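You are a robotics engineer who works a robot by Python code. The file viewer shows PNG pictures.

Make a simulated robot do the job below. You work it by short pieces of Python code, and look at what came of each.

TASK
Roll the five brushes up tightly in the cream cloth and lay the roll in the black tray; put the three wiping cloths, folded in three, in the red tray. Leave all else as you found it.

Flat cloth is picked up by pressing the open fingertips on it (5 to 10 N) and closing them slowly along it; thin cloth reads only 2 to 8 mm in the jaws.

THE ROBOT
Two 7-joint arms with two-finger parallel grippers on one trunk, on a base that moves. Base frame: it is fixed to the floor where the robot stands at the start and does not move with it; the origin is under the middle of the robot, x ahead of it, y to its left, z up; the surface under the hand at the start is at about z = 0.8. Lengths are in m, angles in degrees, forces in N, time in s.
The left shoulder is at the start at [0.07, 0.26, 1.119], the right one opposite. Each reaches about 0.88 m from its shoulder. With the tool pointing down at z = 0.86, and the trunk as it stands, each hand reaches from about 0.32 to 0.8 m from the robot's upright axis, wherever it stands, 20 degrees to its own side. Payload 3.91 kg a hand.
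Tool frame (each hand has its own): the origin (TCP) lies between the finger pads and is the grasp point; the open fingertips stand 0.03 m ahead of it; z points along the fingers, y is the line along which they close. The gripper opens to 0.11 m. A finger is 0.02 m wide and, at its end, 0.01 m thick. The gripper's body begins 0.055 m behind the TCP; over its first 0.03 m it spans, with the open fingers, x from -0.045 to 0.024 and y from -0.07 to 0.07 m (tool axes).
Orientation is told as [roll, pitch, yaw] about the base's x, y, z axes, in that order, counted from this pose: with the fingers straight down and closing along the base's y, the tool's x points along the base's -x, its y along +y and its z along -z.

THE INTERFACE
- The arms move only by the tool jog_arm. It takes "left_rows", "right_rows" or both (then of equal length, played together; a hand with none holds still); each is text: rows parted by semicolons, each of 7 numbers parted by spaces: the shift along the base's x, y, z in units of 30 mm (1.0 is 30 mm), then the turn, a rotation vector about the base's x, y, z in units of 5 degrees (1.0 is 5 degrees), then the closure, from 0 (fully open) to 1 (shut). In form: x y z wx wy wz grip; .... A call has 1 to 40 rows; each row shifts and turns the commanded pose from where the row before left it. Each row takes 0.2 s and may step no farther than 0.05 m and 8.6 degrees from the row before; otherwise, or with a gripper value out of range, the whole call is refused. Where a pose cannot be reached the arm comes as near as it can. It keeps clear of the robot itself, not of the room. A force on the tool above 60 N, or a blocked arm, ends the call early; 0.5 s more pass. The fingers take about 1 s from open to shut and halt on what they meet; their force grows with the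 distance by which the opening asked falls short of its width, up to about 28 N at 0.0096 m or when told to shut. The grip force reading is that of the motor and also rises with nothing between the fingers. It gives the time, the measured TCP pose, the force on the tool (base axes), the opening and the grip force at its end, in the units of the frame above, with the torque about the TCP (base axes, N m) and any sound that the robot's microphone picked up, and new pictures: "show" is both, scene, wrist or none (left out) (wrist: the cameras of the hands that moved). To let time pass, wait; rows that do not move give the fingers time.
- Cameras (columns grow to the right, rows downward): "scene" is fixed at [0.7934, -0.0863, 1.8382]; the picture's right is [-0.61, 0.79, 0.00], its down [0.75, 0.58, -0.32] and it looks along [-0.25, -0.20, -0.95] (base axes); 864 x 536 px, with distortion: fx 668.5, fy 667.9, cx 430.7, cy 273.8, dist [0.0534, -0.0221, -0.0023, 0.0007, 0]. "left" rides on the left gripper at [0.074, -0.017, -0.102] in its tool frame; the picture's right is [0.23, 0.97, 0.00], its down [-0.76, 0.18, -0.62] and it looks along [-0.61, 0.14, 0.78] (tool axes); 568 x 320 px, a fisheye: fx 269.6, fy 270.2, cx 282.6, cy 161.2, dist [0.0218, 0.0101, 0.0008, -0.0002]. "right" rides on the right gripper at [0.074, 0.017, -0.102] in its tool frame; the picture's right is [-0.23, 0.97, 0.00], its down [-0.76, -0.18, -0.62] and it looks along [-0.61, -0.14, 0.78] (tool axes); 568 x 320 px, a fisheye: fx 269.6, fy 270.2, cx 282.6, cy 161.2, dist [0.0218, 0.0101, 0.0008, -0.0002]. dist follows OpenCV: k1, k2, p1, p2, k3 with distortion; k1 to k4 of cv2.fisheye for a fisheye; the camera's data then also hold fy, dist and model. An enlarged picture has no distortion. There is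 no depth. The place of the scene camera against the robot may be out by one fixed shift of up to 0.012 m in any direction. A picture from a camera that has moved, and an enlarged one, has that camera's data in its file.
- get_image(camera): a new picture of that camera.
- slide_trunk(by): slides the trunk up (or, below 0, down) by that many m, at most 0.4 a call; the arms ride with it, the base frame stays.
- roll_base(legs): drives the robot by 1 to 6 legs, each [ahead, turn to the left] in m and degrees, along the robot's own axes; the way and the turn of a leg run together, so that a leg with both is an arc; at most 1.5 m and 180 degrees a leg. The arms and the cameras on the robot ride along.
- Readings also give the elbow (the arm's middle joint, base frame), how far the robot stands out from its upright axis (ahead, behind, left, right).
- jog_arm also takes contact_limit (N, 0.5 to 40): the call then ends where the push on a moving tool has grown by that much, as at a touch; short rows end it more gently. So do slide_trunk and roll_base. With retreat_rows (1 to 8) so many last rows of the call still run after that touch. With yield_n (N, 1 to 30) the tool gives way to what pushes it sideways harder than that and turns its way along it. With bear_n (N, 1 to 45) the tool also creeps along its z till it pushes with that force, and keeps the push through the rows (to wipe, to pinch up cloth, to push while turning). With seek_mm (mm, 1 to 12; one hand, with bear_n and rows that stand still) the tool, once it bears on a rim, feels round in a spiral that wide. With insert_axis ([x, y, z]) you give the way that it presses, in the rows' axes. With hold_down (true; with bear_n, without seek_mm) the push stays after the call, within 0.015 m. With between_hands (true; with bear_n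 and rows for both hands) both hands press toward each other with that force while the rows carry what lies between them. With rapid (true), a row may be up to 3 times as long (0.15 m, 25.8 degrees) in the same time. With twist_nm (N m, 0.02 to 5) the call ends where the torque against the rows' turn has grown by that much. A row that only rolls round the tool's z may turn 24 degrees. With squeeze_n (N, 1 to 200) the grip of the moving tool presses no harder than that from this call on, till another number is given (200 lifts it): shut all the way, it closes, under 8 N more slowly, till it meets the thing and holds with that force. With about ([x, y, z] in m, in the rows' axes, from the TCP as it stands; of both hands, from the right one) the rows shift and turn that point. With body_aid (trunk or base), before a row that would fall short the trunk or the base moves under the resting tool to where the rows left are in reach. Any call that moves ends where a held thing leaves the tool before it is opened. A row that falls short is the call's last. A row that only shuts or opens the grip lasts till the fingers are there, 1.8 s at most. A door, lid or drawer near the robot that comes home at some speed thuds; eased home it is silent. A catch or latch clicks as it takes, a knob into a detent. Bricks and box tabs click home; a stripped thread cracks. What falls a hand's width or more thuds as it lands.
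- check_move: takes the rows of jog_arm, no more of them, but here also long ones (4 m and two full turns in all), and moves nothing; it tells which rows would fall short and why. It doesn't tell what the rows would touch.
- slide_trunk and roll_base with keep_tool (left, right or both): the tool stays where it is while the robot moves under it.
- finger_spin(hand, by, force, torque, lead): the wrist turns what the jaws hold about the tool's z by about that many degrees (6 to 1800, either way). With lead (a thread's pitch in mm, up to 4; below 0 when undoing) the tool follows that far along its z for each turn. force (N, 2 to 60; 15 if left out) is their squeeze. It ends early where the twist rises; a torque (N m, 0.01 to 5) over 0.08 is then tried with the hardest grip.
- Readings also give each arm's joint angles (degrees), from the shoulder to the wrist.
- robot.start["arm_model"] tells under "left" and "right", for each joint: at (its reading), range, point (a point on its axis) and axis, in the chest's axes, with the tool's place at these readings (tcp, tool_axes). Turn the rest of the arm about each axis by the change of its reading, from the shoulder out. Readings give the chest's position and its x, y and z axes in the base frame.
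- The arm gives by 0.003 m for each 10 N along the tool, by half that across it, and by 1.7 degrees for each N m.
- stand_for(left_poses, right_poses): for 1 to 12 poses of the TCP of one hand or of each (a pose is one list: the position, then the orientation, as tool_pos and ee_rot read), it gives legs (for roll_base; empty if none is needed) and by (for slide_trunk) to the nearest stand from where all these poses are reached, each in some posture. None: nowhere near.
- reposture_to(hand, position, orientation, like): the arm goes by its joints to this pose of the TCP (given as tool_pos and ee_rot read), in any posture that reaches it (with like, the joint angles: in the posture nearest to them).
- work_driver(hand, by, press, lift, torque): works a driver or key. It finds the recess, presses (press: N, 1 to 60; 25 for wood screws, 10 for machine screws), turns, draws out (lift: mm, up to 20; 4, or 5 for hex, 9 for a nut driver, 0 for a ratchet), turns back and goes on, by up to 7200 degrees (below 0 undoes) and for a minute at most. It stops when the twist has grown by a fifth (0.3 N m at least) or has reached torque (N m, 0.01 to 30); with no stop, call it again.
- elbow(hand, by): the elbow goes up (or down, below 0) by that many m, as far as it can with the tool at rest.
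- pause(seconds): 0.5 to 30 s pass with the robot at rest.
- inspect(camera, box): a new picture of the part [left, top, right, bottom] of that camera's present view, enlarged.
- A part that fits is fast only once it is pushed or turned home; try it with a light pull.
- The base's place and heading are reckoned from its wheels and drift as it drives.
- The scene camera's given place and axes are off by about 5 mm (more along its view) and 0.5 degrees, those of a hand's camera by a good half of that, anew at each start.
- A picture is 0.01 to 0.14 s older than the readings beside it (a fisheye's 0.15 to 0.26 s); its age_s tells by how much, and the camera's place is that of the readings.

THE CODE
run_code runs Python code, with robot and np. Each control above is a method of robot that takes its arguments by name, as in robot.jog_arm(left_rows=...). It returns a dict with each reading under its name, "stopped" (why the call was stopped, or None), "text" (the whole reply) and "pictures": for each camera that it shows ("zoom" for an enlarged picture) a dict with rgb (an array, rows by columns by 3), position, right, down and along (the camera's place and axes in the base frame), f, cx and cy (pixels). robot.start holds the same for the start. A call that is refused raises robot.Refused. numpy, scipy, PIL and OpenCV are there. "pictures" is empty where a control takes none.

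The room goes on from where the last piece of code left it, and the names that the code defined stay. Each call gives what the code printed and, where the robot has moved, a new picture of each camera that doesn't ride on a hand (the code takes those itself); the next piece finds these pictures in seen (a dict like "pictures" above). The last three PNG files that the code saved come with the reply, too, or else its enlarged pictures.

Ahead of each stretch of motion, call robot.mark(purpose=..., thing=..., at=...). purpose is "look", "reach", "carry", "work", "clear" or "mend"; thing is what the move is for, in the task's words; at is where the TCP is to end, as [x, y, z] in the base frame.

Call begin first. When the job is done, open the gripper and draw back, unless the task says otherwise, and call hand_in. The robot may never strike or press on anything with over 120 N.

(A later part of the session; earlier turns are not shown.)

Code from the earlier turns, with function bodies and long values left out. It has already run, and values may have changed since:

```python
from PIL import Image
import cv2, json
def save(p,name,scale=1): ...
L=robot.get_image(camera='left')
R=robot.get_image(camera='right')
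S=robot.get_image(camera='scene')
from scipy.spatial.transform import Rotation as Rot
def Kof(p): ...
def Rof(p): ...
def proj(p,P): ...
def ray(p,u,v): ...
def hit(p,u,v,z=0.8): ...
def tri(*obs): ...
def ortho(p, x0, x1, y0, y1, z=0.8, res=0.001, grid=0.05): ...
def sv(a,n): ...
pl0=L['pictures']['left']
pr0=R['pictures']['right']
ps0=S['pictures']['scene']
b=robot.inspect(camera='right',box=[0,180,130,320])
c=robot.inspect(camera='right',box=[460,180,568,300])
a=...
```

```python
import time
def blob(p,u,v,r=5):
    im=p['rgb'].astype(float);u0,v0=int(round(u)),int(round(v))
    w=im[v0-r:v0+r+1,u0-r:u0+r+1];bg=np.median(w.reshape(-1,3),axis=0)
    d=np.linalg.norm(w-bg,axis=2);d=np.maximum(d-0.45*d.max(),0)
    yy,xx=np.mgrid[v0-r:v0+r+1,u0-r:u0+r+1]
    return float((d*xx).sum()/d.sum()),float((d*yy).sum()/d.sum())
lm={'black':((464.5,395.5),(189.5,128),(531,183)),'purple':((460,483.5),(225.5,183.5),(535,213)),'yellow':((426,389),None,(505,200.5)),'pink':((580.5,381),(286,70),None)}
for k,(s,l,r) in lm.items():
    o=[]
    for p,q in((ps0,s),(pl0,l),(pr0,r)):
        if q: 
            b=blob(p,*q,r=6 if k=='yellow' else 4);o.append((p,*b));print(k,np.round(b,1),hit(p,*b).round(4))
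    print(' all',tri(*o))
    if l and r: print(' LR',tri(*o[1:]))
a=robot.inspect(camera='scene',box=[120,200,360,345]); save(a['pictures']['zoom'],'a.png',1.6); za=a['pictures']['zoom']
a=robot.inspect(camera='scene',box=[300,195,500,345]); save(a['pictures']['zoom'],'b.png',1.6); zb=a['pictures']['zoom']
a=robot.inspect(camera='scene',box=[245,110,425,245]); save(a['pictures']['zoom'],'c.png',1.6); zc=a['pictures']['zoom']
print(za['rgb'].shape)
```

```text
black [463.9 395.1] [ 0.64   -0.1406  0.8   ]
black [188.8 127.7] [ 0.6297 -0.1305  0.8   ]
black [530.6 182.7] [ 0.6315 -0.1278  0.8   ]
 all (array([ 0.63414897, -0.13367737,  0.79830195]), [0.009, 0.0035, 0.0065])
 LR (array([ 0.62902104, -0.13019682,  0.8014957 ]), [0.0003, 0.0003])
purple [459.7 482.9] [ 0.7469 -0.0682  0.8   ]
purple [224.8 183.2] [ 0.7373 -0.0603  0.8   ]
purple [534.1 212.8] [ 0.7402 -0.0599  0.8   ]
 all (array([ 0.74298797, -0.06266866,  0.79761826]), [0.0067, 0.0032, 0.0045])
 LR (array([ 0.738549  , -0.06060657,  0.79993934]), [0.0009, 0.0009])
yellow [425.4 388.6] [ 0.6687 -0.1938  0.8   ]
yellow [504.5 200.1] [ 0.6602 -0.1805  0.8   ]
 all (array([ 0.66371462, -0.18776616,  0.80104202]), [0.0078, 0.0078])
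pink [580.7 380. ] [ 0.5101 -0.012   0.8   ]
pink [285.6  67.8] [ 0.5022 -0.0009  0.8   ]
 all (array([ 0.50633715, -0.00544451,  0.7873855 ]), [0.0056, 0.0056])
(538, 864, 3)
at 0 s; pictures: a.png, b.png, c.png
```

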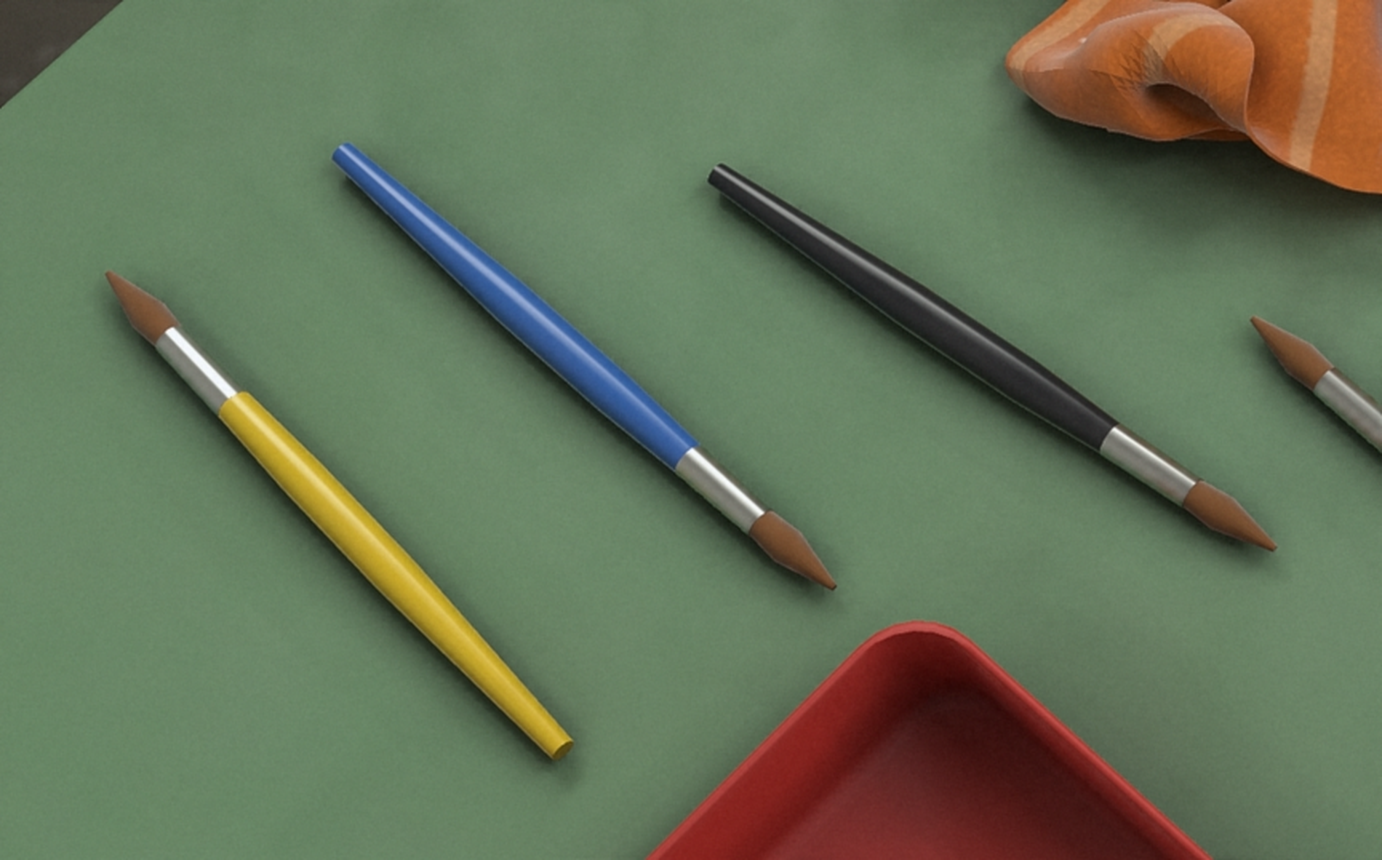

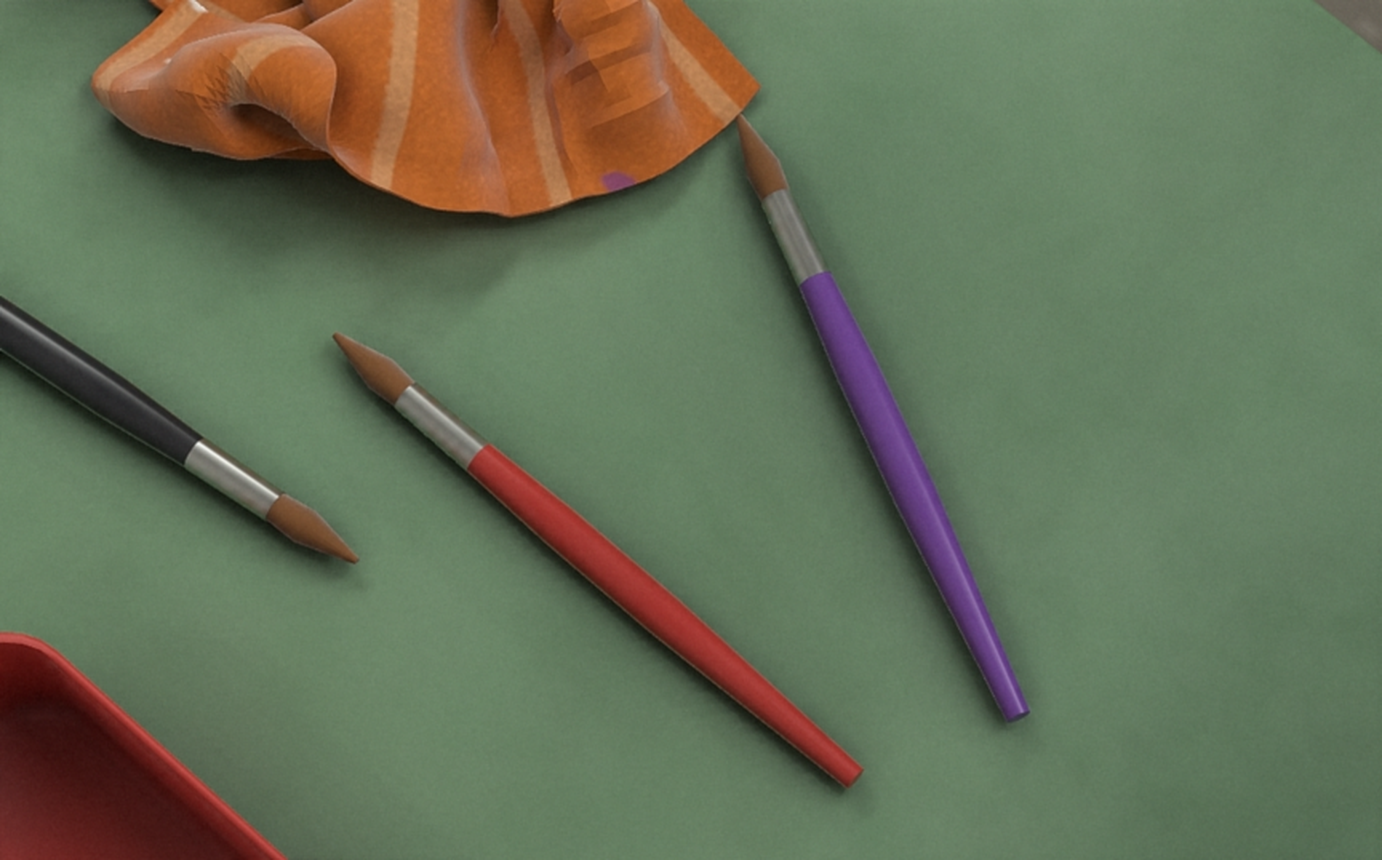

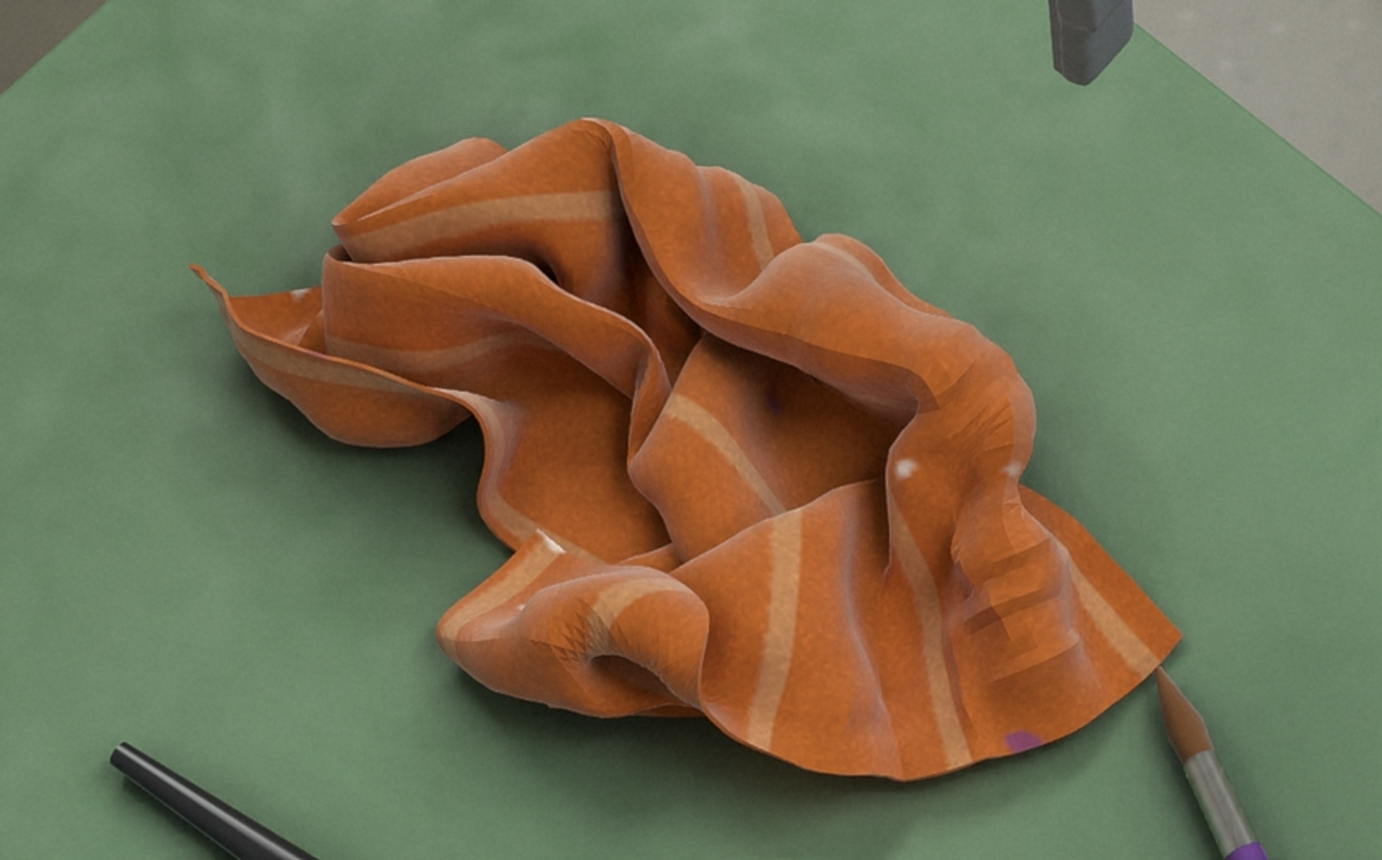

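```python
SOFF=np.array([-0.009,0.010,0.0])
def sc(p):
    q=dict(p);q['position']=np.array(p['position'])+SOFF;return q
def zh(p,u,v,s=1.6,z=0.806): return hit(sc(p),(u+0.5)/s-0.5,(v+0.5)/s-0.5,z)
BR={'yellow':(zh(za,107,272),zh(za,562,749)),'blue':(zh(za,835,587),zh(za,341,151)),'black':(zh(za,1275,548),zh(za,715,173)),
    'red':(zh(zb,334,335),zh(zb,855,778)),'purple':(zh(zb,741,117),zh(zb,1018,716))}
for k,(t,e) in BR.items():
    d=t-e;print(k,t.round(4),e.round(4),'mid',((t+e)/2).round(4),'len',np.linalg.norm(d).round(4),'ang',np.degrees(np.arctan2(d[1],d[0])).round(1))
print('dia',np.linalg.norm(zh(zb,628,598)-zh(zb,654,566)))
AM=robot.start['arm_model']
R0=np.array([[-1,0,0],[0,1,0],[0,0,-1.]]).T
def Rtool(rpy): return Rot.from_euler('xyz',rpy,degrees=True).as_matrix()@R0
def fk(h,q,pts=False):
    m=AM[h];Rm=np.eye(3);t=np.zeros(3);P=[]
    for i in range(7):
        a=np.array(m['axis'][i]);a=a/np.linalg.norm(a);p=np.array(m['point'][i])
        P.append(Rm@p+t)
        Ri=Rot.from_rotvec(a*np.radians(q[i]-m['at'][i])).as_matrix()
        t=t+Rm@(p-Ri@p);Rm=Rm@Ri
    o=(Rm@np.array(m['tcp'])+t,Rm@np.array(m['tool_axes']).T)
    return o+(np.array(P),) if pts else o
for h in('left','right'):
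    p,Rr,P=fk(h,AM[h]['at'],True);print(h,np.linalg.norm(np.diff(np.vstack([P,p]),axis=0),axis=1).round(3), np.linalg.norm(P[3]-P[1]),np.linalg.norm(P[5]-P[3]),np.linalg.norm(p-P[5]))
def rowsfmt(rows): return '; '.join(' '.join('%.4f'%v for v in r) for r in rows)
st=robot.start
for k,(t,e) in BR.items():
    m=(t+e)/2;d=(np.array([m[0],m[1],0.832])-np.array(st['right_tool_pos']))/0.03
    for yaw in(90,-90):
        print(k,yaw,robot.check_move(right_rows=rowsfmt([[*d,0,0,yaw/5,0.6]]))['text'][:400])
```

```text
yellow [ 0.7628 -0.6999  0.806 ] [ 0.7847 -0.5012  0.806 ] mid [ 0.7738 -0.6005  0.806 ] len 0.1999 ang -96.3
blue [ 0.705  -0.4736  0.806 ] [ 0.6954 -0.6738  0.806 ] mid [ 0.7002 -0.5737  0.806 ] len 0.2004 ang 87.3
black [ 0.6217 -0.385   0.806 ] [ 0.6345 -0.5844  0.806 ] mid [ 0.6281 -0.4847  0.806 ] len 0.1998 ang 93.7
red [ 0.574 -0.434  0.806] [ 0.5851 -0.2355  0.806 ] mid [ 0.5795 -0.3348  0.806 ] len 0.1988 ang -93.2
purple [ 0.4488 -0.3841  0.806 ] [ 0.5433 -0.2106  0.806 ] mid [ 0.496  -0.2974  0.806 ] len 0.1976 ang -118.6
dia 0.011794233743675896
left [0.072 0.114 0.267 0.234 0.078 0.055 0.135] 0.3796202444549026 0.30309823490083215 0.19000002631578766
right [0.072 0.114 0.267 0.234 0.078 0.055 0.135] 0.37965533053020606 0.2697360561734378 0.1900001315789018
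yellow 90 right hand would fall short: row 1 (row 1: joint 1, 2 at its end (1 is at the shoulder); short by 0.17 m and 35.0 degrees; no clear posture reaches the last pose from here; it does with the base 0.2 m ahead and 0.0 to the left; with body_aid the robot looks for a place from which the rows are in reach)
yellow -90 right hand would fall short: row 1 (row 1: joint 1, 2, 7 at its end (1 is at the shoulder); short by 0.177 m and 37.0 degrees; no clear posture reaches the last pose from here; it does with the base 0.2 m ahead and 0.0 to the left; with body_aid the robot looks for a place from which the rows are in reach)
blue 90 right hand would fall short: row 1 (row 1: joint 1, 2 at its end (1 is at the shoulder); short by 0.097 m and 24.0 degrees; no clear posture reaches the last pose from here; it does with the base 0.1 m ahead and 0.0 to the left; it does with the tool turned by [0.0, -30.0, 0.0] degrees about the base axes; with body_aid the robot looks for a place from which the rows are in reach)
blue -90 right hand would fall short: row 1 (row 1: joint 1, 7 at its end (1 is at the shoulder); short by 0.122 m and 31.0 degrees; no clear posture reaches the last pose from here; it does with the base 0.1 m ahead and 0.0 to the left; it does with the tool turned by [0.0, -30.0, 0.0] degrees about the base axes; with body_aid the robot looks for a place from which the rows are in reach)
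black 90 right hand would fall short: row 1 (row 1: joint 1, 2 at its end (1 is at the shoulder); short by 0.026 m and 8.0 degrees; another posture of the arm reaches the last pose; with body_aid the robot looks for a place from which the rows are in reach)
black -90 right hand would fall short: row 1 (row 1: joint 1, 7 at its end (1 is at the shoulder); short by 0.12 m and 38.0 degrees; another posture of the arm reaches the last pose; with body_aid the robot looks for a place from which the rows are in reach)
red 90 right hand would fall short: row 1 (row 1: joint 1, 2 at its end (1 is at the shoulder); short by 0.024 m and 7.0 degrees; another posture of the arm reaches the last pose; with body_aid the robot looks for a place from which the rows are in reach)
red -90 right hand would fall short: row 1 (row 1: joint 1, 5, 7 at its end (1 is at the shoulder); short by 0.185 m and 54.0 degrees; another posture of the arm reaches the last pose; with body_aid the robot looks for a place from which the rows are in reach)
purple 90 every row is in reach
purple -90 right hand would fall short: row 1 (row 1: joint 5, 7 at its end (1 is at the shoulder); short by 0.188 m and 59.0 degrees; another posture of the arm reaches the last pose; with body_aid the robot looks for a place from which the rows are in reach)
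at 0 s; pictures: scene
```

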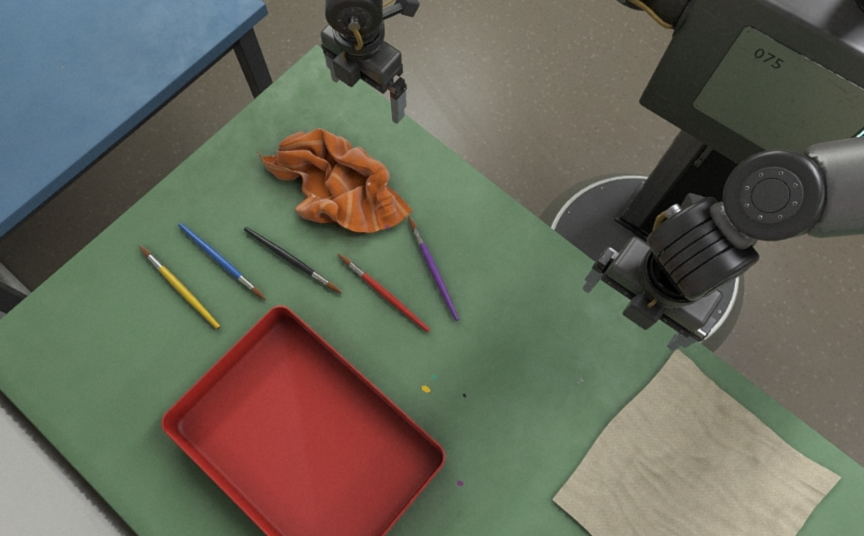

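```python
def skew(a): return np.array([[0,-a[2],a[1]],[a[2],0,-a[0]],[-a[1],a[0],0]])
KM={}
for h in('left','right'):
    m=AM[h];ax=np.array(m['axis']);ax/=np.linalg.norm(ax,axis=1)[:,None]
    KM[h]=dict(ax=ax,pt=np.array(m['point']),at=np.array(m['at']),rg=np.array(m['range']),K=np.array([skew(a) for a in ax]),tcp=np.array(m['tcp']),Rt=np.array(m['tool_axes']).T)
    KM[h]['K2']=KM[h]['K']@KM[h]['K']
def fkb(h,Q):
    m=KM[h];N=len(Q);Rm=np.tile(np.eye(3),(N,1,1));t=np.zeros((N,3));P=np.zeros((N,7,3));A=np.zeros((N,7,3))
    D=np.radians(Q-m['at'])
    for i in range(7):
        P[:,i]=Rm@m['pt'][i]+t;A[:,i]=Rm@m['ax'][i]
        Ri=np.eye(3)+np.sin(D[:,i])[:,None,None]*m['K'][i]+(1-np.cos(D[:,i]))[:,None,None]*m['K2'][i]
        t=t+np.einsum('nij,nj->ni',Rm,m['pt'][i]-Ri@m['pt'][i]);Rm=Rm@Ri
    return Rm@m['tcp']+t,Rm@m['Rt'],P,A
def ikb(h,p,Rg,Q0=None,N=150,it=60,seed=0):
    m=KM[h];rg=m['rg']
    Q=np.random.RandomState(seed).uniform(rg[:,0],rg[:,1],(N,7)) if Q0 is None else np.array(Q0,float).reshape(-1,7).copy()
    for k in range(it):
        x,Rr,P,A=fkb(h,Q);e=np.c_[p-x,0.25*Rot.from_matrix(Rg@Rr.transpose(0,2,1)).as_rotvec()]
        J=np.concatenate([np.cross(A,x[:,None]-P),0.25*A],2).transpose(0,2,1)
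        for _ in range(2):
            dq=np.einsum('nji,nj->ni',J,np.linalg.solve(J@J.transpose(0,2,1)+1e-4*np.eye(6),e[...,None])[...,0])
            lock=((Q<=rg[:,0]+1e-6)&(dq<0))|((Q>=rg[:,1]-1e-6)&(dq>0));J=J*(~lock)[:,None,:]
        dq=np.degrees(dq);s=np.maximum(1,np.abs(dq).max(1)/25);Q=np.clip(Q+dq/s[:,None],rg[:,0],rg[:,1])
    x,Rr,P,A=fkb(h,Q);err=np.linalg.norm(p-x,axis=1)+0.25*Rot.from_matrix(Rg@Rr.transpose(0,2,1)).magnitude()
    ok=err<1e-3;mg=np.minimum(Q-rg[:,0],rg[:,1]-Q).min(1)
    return Q[ok],mg[ok],P[ok]
def chestT(bx=0,by=0,hd=0,dz=0): return np.array([bx,by,1.1194+dz]),Rot.from_euler('z',hd,degrees=True).as_matrix()
def best(h,p,Rg,C,show=True,N=150):
    Q,mg,P=ikb(h,C[1].T@(np.array(p)-C[0]),C[1].T@Rg,N=N)
    if len(Q)==0: return None
    E=P[:,3]@C[1].T+C[0];g=(E[:,2]>0.92)&(P[:,3,1]*(1 if h=='left' else -1)>0.12)
    if not g.any(): return None
    i=np.argmax(np.where(g,mg,-1));return round(mg[i]),Q[i].round().astype(int).tolist(),E[i].round(2).tolist()
def Rty(yaw,tilt): # tilt>0: body leans to +x
    return Rot.from_euler('y',tilt,degrees=True).as_matrix()@Rtool([0,0,yaw])
t0=time.time()
for dz in(0,0.15):
  C=chestT(0.15,0,0,dz);print('dz',dz)
  for x in(0.62,0.42):
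    for tilt in(45,30,0,-50):
        print(x,tilt,'L',best('left',[x,0.28,0.84],Rty(-90,tilt),C),' R',best('right',[x,0.16,0.84],Rty(90,tilt),C))
print(time.time()-t0)
for z in(0.9,0.95,1.0): print(hit(sc(ps0),641,103,z),hit(sc(ps0),800,190,z))
```

```text
dz 0
0.62 45 L (4, [102, -9, 143, 72, 79, 64, 138], [0.59, 0.22, 1.17])  R None
0.62 30 L (13, [107, 24, -134, 89, -70, 42, 57], [0.57, 0.39, 1.2])  R None
0.62 0 L (19, [112, 36, -128, 116, -60, 5, 76], [0.52, 0.46, 1.22])  R None
0.62 -50 L (3, [46, 54, -91, 141, 61, -84, -60], [0.4, 0.55, 0.95])  R (6, [57, -14, -95, 93, 27, -109, -21], [0.52, -0.14, 0.92])
0.42 45 L (14, [106, 36, -133, 127, -61, 36, 82], [0.53, 0.46, 1.19])  R None
0.42 30 L (7, [111, 38, -134, 137, -56, 20, 90], [0.52, 0.47, 1.21])  R None
0.42 0 L None  R None
0.42 -50 L None  R None
dz 0.15
0.62 45 L None  R None
0.62 30 L (15, [86, 21, -129, 72, -69, 32, 49], [0.58, 0.37, 1.22])  R None
0.62 0 L (25, [85, 36, -119, 103, -59, -10, 65], [0.54, 0.46, 1.23])  R None
0.62 -50 L (24, [49, 51, -114, 120, 48, -64, -29], [0.41, 0.53, 1.09])  R (10, [48, -13, -101, 77, 4, -90, 6], [0.48, -0.15, 1.02])
0.42 45 L (16, [82, 32, -131, 108, -62, 24, 70], [0.55, 0.44, 1.2])  R None
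0.42 30 L (21, [81, 38, -125, 119, -63, 4, 77], [0.53, 0.47, 1.2])  R None
0.42 0 L (6, [85, 35, -139, 138, -52, -39, 91], [0.54, 0.46, 1.22])  R None
0.42 -50 L (6, [-47, 5, 2, 138, -1, -41, -84], [-0.04, 0.29, 0.99])  R None
1.9670722484588623
[ 0.09725512 -0.18308993  0.9       ] [0.08208035 0.08951209 0.9       ]
[ 0.13387551 -0.17739872  0.95      ] [0.11950945 0.08067538 0.95      ]
[ 0.17049589 -0.17170751  1.        ] [0.15693855 0.07183866 1.        ]
at 0 s; pictures: none, as the robot has not moved
```

```python
def mgn(h,p,Rg,C,N=100):
    b=best(h,p,Rg,C,N=N);return -1 if b is None else b[0]
for dz in(0,0.1,0.2,0.3):
  C=chestT(0,0,0,dz);print('dz',dz)
  for y in(0.06,0.28):
   for yaw in(-90,90):
    s=''
    for x in(0.3,0.4,0.5,0.6):
        s+=' | x%.1f '%x+' '.join('%3d'%mgn('left',[x,y,0.84],Rty(yaw,t),C,60) for t in(45,30,0,-30,-50))
    print('y',y,'yaw %3d'%yaw,s)
```

```text
dz 0
y 0.06 yaw -90  | x0.3  24  25   7  -1  -1 | x0.4  14  17  24  -1  -1 | x0.5   1  16  24   3  10 | x0.6  -1  -1  19  22  15
y 0.06 yaw  90  | x0.3  25  25   7  -1  -1 | x0.4  16  23  20   7  -1 | x0.5   1  13  20  18  10 | x0.6  -1  -1  22  19  20
y 0.28 yaw -90  | x0.3  17   8  -1  -1  -1 | x0.4  11  15   7  -1  -1 | x0.5  -1   7  11  15   9 | x0.6  -1  -1  11  24  28
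y 0.28 yaw  90  | x0.3   9  11  -1  -1  -1 | x0.4   3   7  12  -1  -1 | x0.5  -1   8  21  13   8 | x0.6  -1  -1  12  21  28
dz 0.1
y 0.06 yaw -90  | x0.3  20  23  16  -1  -1 | x0.4  18  19  24   5   8 | x0.5  -1  13  23  19  23 | x0.6  -1   6  18  21  40
y 0.06 yaw  90  | x0.3  18  26  16  -1  -1 | x0.4  18  17  18   7   8 | x0.5  -1  14  20  16  21 | x0.6  -1   6  20  26  37
y 0.28 yaw -90  | x0.3  17  18   3  -1  -1 | x0.4   8  13  12   7   7 | x0.5  -1  10  23  22  20 | x0.6  -1   2  24  35  38
y 0.28 yaw  90  | x0.3  14  15   3  -1  -1 | x0.4   9  12  15   7   6 | x0.5  -1  10  23  24  20 | x0.6  -1   1  23  34  24
dz 0.2
y 0.06 yaw -90  | x0.3  20  25  15  15  20 | x0.4   8  19  21  24  21 | x0.5   6   3  25  32  32 | x0.6  -1  -1  16  34  38
y 0.06 yaw  90  | x0.3  23  23  20  14  21 | x0.4   9  22  23  14  21 | x0.5   6   3  25  32  33 | x0.6  -1  -1  16  32  33
y 0.28 yaw -90  | x0.3  18  20  18  12  18 | x0.4  11  19  26  23  25 | x0.5   2  14  28  38  37 | x0.6  -1  -1  27  47  52
y 0.28 yaw  90  | x0.3  13  19  18  12  18 | x0.4   9  18  27  23  25 | x0.5   0  13  27  31  36 | x0.6  -1  -1  22  35  42
dz 0.3
y 0.06 yaw -90  | x0.3  13  20  22  31  26 | x0.4   9  14  26  41  22 | x0.5  -1  -1  22  37  35 | x0.6  -1  -1  10  29  30
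y 0.06 yaw  90  | x0.3  14  19  21  30  24 | x0.4   9  14  23  37  26 | x0.5  -1  -1  23  34  28 | x0.6  -1  -1  10  27  26
y 0.28 yaw -90  | x0.3  13  19  33  32  39 | x0.4   8  16  33  40  45 | x0.5  -1  19  31  55  57 | x0.6  -1  -1  32  55  56
y 0.28 yaw  90  | x0.3  13  19  28  31  39 | x0.4   6  22  30  36  45 | x0.5  -1  18  33  40  37 | x0.6  -1  -1  33  39  39
at 0 s; pictures: none, as the robot has not moved
```

```python
for bx,dz in((0.19,0.15),(0.19,0.2)):
  C=chestT(bx,0,0,dz);print('stand',bx,dz)
  for k,(t,e) in BR.items():
    m=(t+e)/2;d=t-e;a=np.degrees(np.arctan2(d[1],d[0]))%180
    print(k,[best('right',[m[0],m[1],0.832],Rtool([0,0,y]),C) for y in(a,a-180)])
  print('place',[best('right',[0.59,0.02,0.84],Rtool([0,0,y]),C) for y in(87,-93)])
  print('drag',[best('left',[0.53,yy,0.83],Rtool([0,0,-93]),C) for yy in(0.1,-0.1)])
  for x,tl in((0.68,0),(0.58,-45),(0.59,30),(0.59,0),(0.56,-50)):
    print(x,tl,'L',best('left',[x,0.08,0.84],Rty(-93,tl),C),' R',best('right',[x,-0.04,0.84],Rty(87,tl),C))
  print('tray',best('left',[0.92,0.18,0.85],Rty(-93,-30),C))
for z in(0.2,0.3,0.4): print(hit(sc(ps0),618,220,z),hit(sc(ps0),553,225,z),hit(sc(ps0),741,300,z))
```

```text
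stand 0.19 0.15
yellow [(30, [47, 31, 22, 32, -38, -85, -82], [0.51, -0.46, 1.07]), (29, [47, 30, 22, 33, -37, -86, 97], [0.51, -0.46, 1.07])]
blue [(25, [79, 55, -112, 62, -59, 8, 13], [0.49, -0.55, 1.21]), (22, [84, 16, 125, 63, 57, 10, -81], [0.61, -0.39, 1.22])]
black [(24, [86, 1, 123, 95, 57, -6, 82], [0.64, -0.29, 1.23]), (22, [86, 61, -123, 95, -54, -5, -150], [0.47, -0.58, 1.24])]
red [(24, [84, 49, -123, 116, -57, -19, 66], [0.53, -0.53, 1.22]), (24, [81, 50, -118, 116, -60, -20, -114], [0.52, -0.53, 1.21])]
purple [(12, [70, 48, -110, 132, -71, -33, 108], [0.51, -0.52, 1.17]), (12, [73, 47, -115, 132, -68, -33, -71], [0.52, -0.52, 1.18])]
place [(17, [82, -6, -115, 94, -66, -10, 103], [0.63, -0.19, 1.2]), (16, [84, -7, -118, 95, -63, -8, -75], [0.63, -0.18, 1.21])]
drag [(17, [80, 9, -119, 118, -67, -23, 104], [0.63, 0.29, 1.19]), (3, [69, -17, -103, 85, -81, -19, 100], [0.59, 0.12, 1.14])]
0.68 0 L (25, [86, 6, -121, 89, -59, -3, 80], [0.64, 0.27, 1.23])  R (23, [85, 1, -118, 84, -61, -2, 87], [0.64, -0.24, 1.22])
0.58 -45 L (15, [54, 20, -115, 122, 0, -100, 20], [0.55, 0.37, 1.05])  R (13, [51, 15, -110, 118, 0, -102, 22], [0.54, -0.33, 1.03])
0.59 30 L (22, [83, 4, -122, 84, -62, 26, 76], [0.63, 0.26, 1.21])  R (22, [83, -1, -122, 79, -62, 29, 84], [0.63, -0.22, 1.21])
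0.59 0 L (18, [90, 3, -129, 109, -53, -12, 98], [0.64, 0.26, 1.25])  R (20, [89, -2, -127, 104, -54, -9, 106], [0.64, -0.22, 1.25])
0.56 -50 L (11, [-22, -12, -40, 122, 57, -39, -133], [0.15, 0.16, 0.92])  R (9, [-19, -14, -46, 117, 63, -35, -127], [0.16, -0.15, 0.92])
tray (37, [73, 15, -94, 53, -47, -25, 27], [0.62, 0.33, 1.16])
stand 0.19 0.2
yellow [(24, [48, 26, 22, 26, 2, -78, -119], [0.53, -0.44, 1.11]), (24, [48, 26, 22, 26, 2, -78, 61], [0.53, -0.43, 1.11])]
blue [(27, [69, 51, -105, 53, -57, 8, 8], [0.5, -0.54, 1.22]), (24, [75, 17, 121, 51, 60, 4, -70], [0.6, -0.39, 1.21])]
black [(29, [70, 60, -107, 88, -55, -9, 23], [0.46, -0.57, 1.24]), (19, [78, 58, -122, 89, -48, -5, -153], [0.48, -0.57, 1.26])]
red [(29, [74, 48, -117, 109, -55, -23, 60], [0.52, -0.52, 1.23]), (26, [76, 47, -121, 109, -52, -22, -119], [0.53, -0.52, 1.24])]
purple [(21, [64, 48, -111, 123, -63, -36, 98], [0.5, -0.52, 1.19]), (21, [68, 46, -117, 123, -59, -36, -81], [0.51, -0.51, 1.2])]
place [(16, [75, -7, -117, 87, -64, -14, 97], [0.62, -0.19, 1.21]), (16, [73, -6, -113, 86, -68, -16, -85], [0.61, -0.19, 1.2])]
drag [(22, [76, 8, -125, 111, -59, -26, 97], [0.62, 0.29, 1.21]), (10, [12, -13, -55, 88, 7, -105, -44], [0.35, 0.15, 0.97])]
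0.68 0 L (26, [80, 5, -121, 82, -57, -6, 75], [0.63, 0.27, 1.23])  R (23, [78, 0, -119, 77, -59, -5, 81], [0.63, -0.23, 1.23])
0.58 -45 L (21, [56, 16, -124, 114, 2, -94, 28], [0.56, 0.34, 1.1])  R (20, [51, 13, -117, 110, -2, -95, 31], [0.54, -0.32, 1.07])
0.59 30 L (21, [78, 1, -126, 76, -59, 26, 73], [0.63, 0.24, 1.23])  R (18, [79, -5, -128, 71, -57, 29, 81], [0.62, -0.21, 1.23])
0.59 0 L (25, [78, 7, -122, 101, -59, -17, 90], [0.63, 0.28, 1.23])  R (22, [76, 2, -118, 96, -62, -16, 96], [0.62, -0.24, 1.22])
0.56 -50 L (23, [-15, 0, -50, 112, 61, -38, -114], [0.18, 0.24, 0.95])  R (19, [-13, -4, -54, 107, 65, -36, -109], [0.2, -0.21, 0.95])
tray (35, [61, 12, -75, 44, -41, -33, 5], [0.59, 0.31, 1.15])
[-0.07733722 -0.11864537  0.2       ] [ 0.0391539 -0.2459249  0.2      ] [-0.07983441  0.24448191  0.2       ]
[-0.02473453 -0.1160605   0.3       ] [ 0.08464567 -0.23557056  0.3       ] [-0.02707928  0.22490054  0.3       ]
[ 0.02786816 -0.11347563  0.4       ] [ 0.13013743 -0.22521621  0.4       ] [0.02567584 0.20531918 0.4       ]
at 0 s; pictures: none, as the robot has not moved
```

```python
ST=dict(robot.start)
def upd(r):
    for k,v in r.items():
        if k not in('pictures','text'): ST[k]=v
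    return r
def brief(r,hs=('left','right')):
    s='t=%.1f stopped=%s'%(r['t'],r['stopped'])
    for h in hs:
        if h+'_tool_pos' in r: s+='\n %s p=%s rot=%s F=%s w=%s gf=%s q=%s'%(h,r[h+'_tool_pos'],r[h+'_ee_rot'],r[h+'_ft_force'],r[h+'_width'],r[h+'_finger_force'],np.round(r[h+'_joint angles']).astype(int).tolist())
    print(s)
t0=time.time()
robot.mark(purpose='reach',thing='cream cloth',at=[0.53,0.11,0.9])
r=upd(robot.slide_trunk(by=0.2)); print(r['text'],time.time()-t0)
r=upd(robot.roll_base(legs=[[0.19,0]])); print(r['text'],time.time()-t0)
pl1=robot.get_image(camera='left')['pictures']['left'];pr1=robot.get_image(camera='right')['pictures']['right']
sv(ortho(pl1,0.3,1.2,-0.6,1.25,res=0.0013),'ol.png');sv(ortho(pr1,0.3,1.2,-0.9,0.4,res=0.001),'or.png')
```

```text
t: 3.0
left_tool_pos: [0.4571, -0.0156, 1.2536]
left_ee_rot: [0.1, 0.1, 0.0]
left_ft_force: [-0.1, -0.1, -0.2]
left_torque: [0.02, -0.01, -0.01]
left_width: 0.11
left_finger_force: 0.0
left_joint angles: [145.3, -8.7, -131.2, 99.4, -30.3, 46.6, -156.9]
left_elbow: [0.298, 0.18, 1.613]
right_tool_pos: [0.3628, -0.5183, 1.1473]
right_ee_rot: [0.0, 0.1, 0.1]
right_ft_force: [0.0, -0.1, 0.0]
right_torque: [0.01, -0.01, -0.01]
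right_width: 0.11
right_finger_force: 0.1
right_joint angles: [-15.5, 116.1, 9.6, 120.7, -70.5, 17.6, 129.4]
right_elbow: [0.145, -0.598, 1.476]
trunk travel left (down, up): [-0.829, 0.111]
robot x, y, heading: [0.005, -0.0016, 0.2]
stands out: [0.51, 0.28, 0.32, 0.68]
chest position: [0.0004, -0.0005, 1.3197]
chest axes: [[1.0, 0.0, -0.0003], [0.0, 1.0, 0.0004], [0.0003, -0.0004, 1.0]] 2.5063083171844482
t: 5.0
left_tool_pos: [0.651, -0.0154, 1.2536]
left_ee_rot: [0.1, 0.2, 0.0]
left_ft_force: [-0.1, -0.1, -0.3]
left_torque: [0.01, -0.02, 0.01]
left_width: 0.11
left_finger_force: 0.1
left_joint angles: [145.4, -8.6, -131.2, 99.4, -30.3, 46.7, -156.9]
left_elbow: [0.489, 0.18, 1.613]
right_tool_pos: [0.5563, -0.519, 1.1473]
right_ee_rot: [0.0, 0.1, 0.1]
right_ft_force: [0.3, 0.2, -0.1]
right_torque: [-0.04, 0.03, 0.0]
right_width: 0.11
right_finger_force: 0.1
right_joint angles: [-15.4, 116.2, 9.6, 120.6, -70.5, 17.8, 129.3]
right_elbow: [0.336, -0.598, 1.477]
trunk travel left (down, up): [-0.83, 0.11]
robot x, y, heading: [0.1922, -0.0032, -0.2]
stands out: [0.51, 0.28, 0.32, 0.68]
chest position: [0.1942, -0.0007, 1.3196]
chest axes: [[1.0, -0.0006, -0.0023], [0.0006, 1.0, 0.0004], [0.0023, -0.0004, 1.0]] 4.910231590270996
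at 5 s; pictures: scene, ol.png, or.png
```

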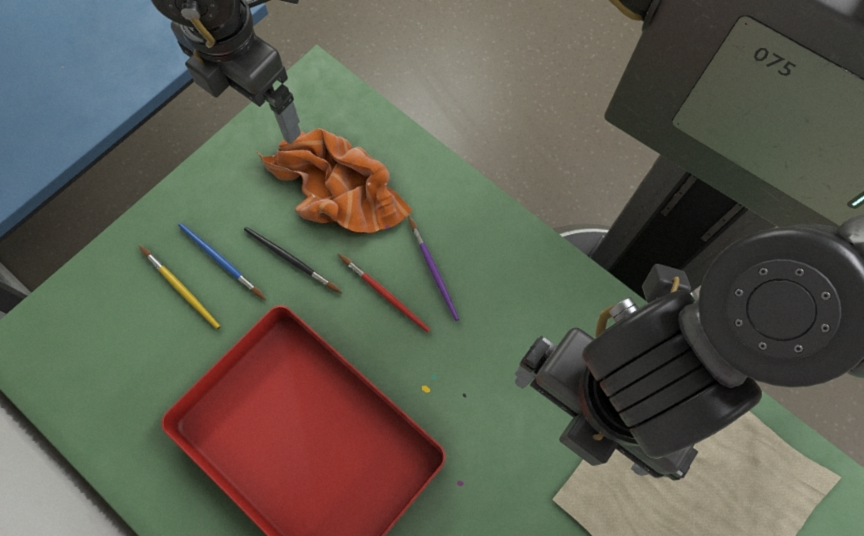

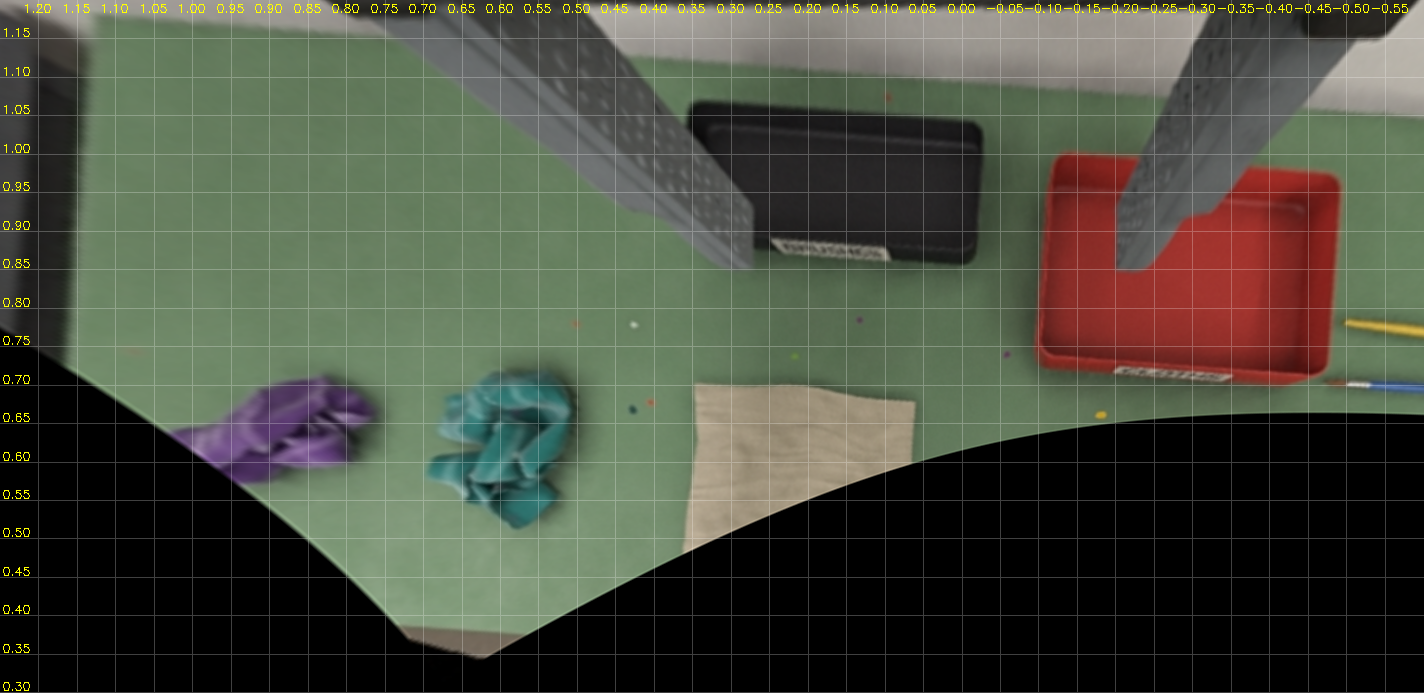

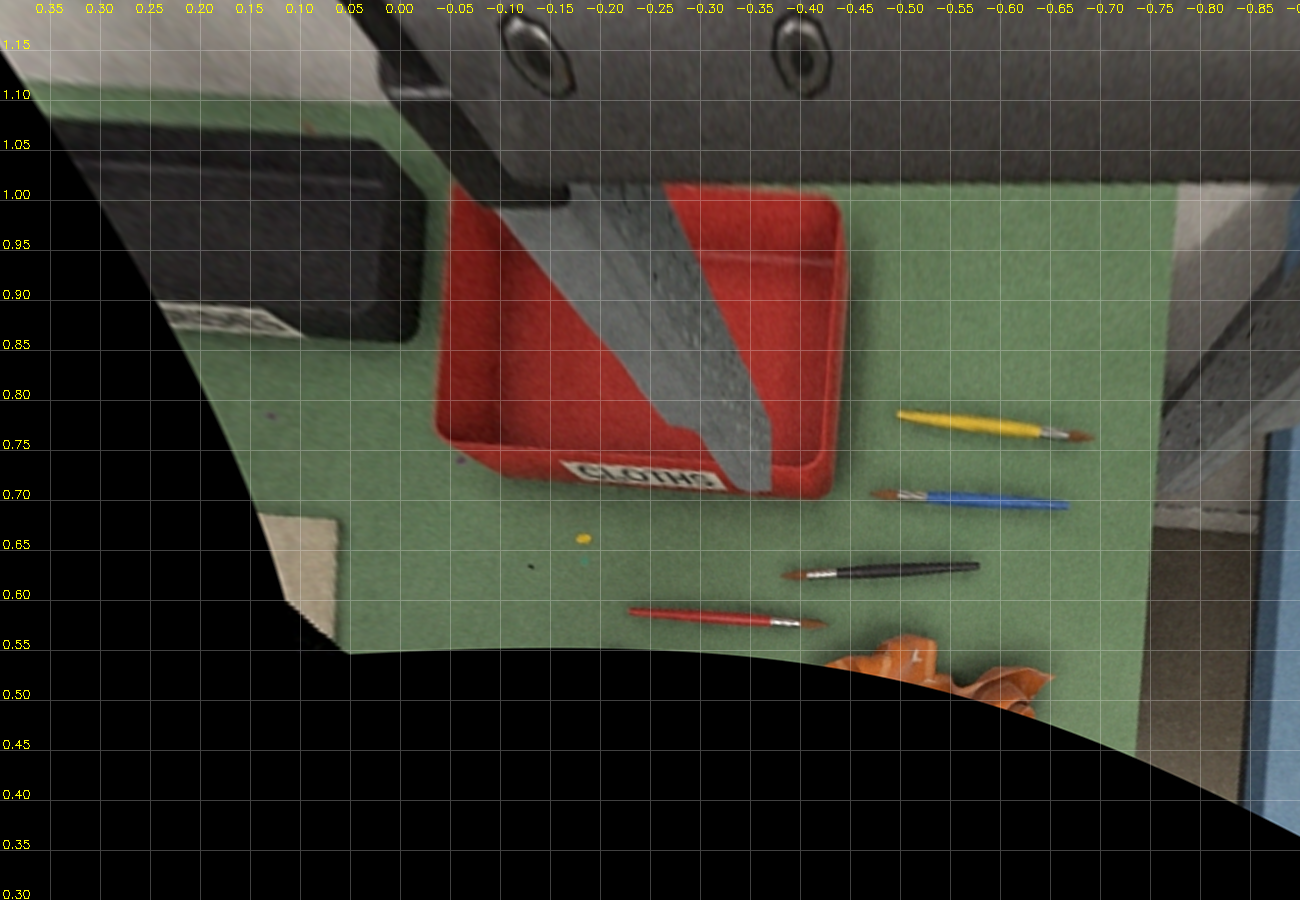

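```python
def zoomat(cam,P,half=0.15,p=None):
    p=p or robot.get_image(camera=cam)['pictures'][cam]
    P=np.array(P,float);pts=[P+np.array([a,b,0])*half for a in(-1,1) for b in(-1,1)]
    uv=proj(p,pts);H,W=p['rgb'].shape[:2]
    bx=[int(max(0,uv[:,0].min())),int(max(0,uv[:,1].min())),int(min(W,uv[:,0].max())),int(min(H,uv[:,1].max()))]
    z=robot.inspect(camera=cam,box=bx)['pictures']['zoom']
    return sc(z) if cam=='scene' else z
zt=zoomat('left',[0.61,0.6,0.82],0.11); zp=zoomat('left',[0.64,0.88,0.82],0.13); zbt=zoomat('left',[0.95,0.16,0.82],0.2)
for z,n in((zt,'a'),(zp,'b'),(zbt,'c')): save(z,n+'.png',2); print(z['rgb'].shape,z['f'])
```

```text
(568, 568, 3) 701.0
(568, 568, 3) 902.5
(568, 568, 3) 714.6
at 5 s; pictures: a.png, b.png, c.png
```

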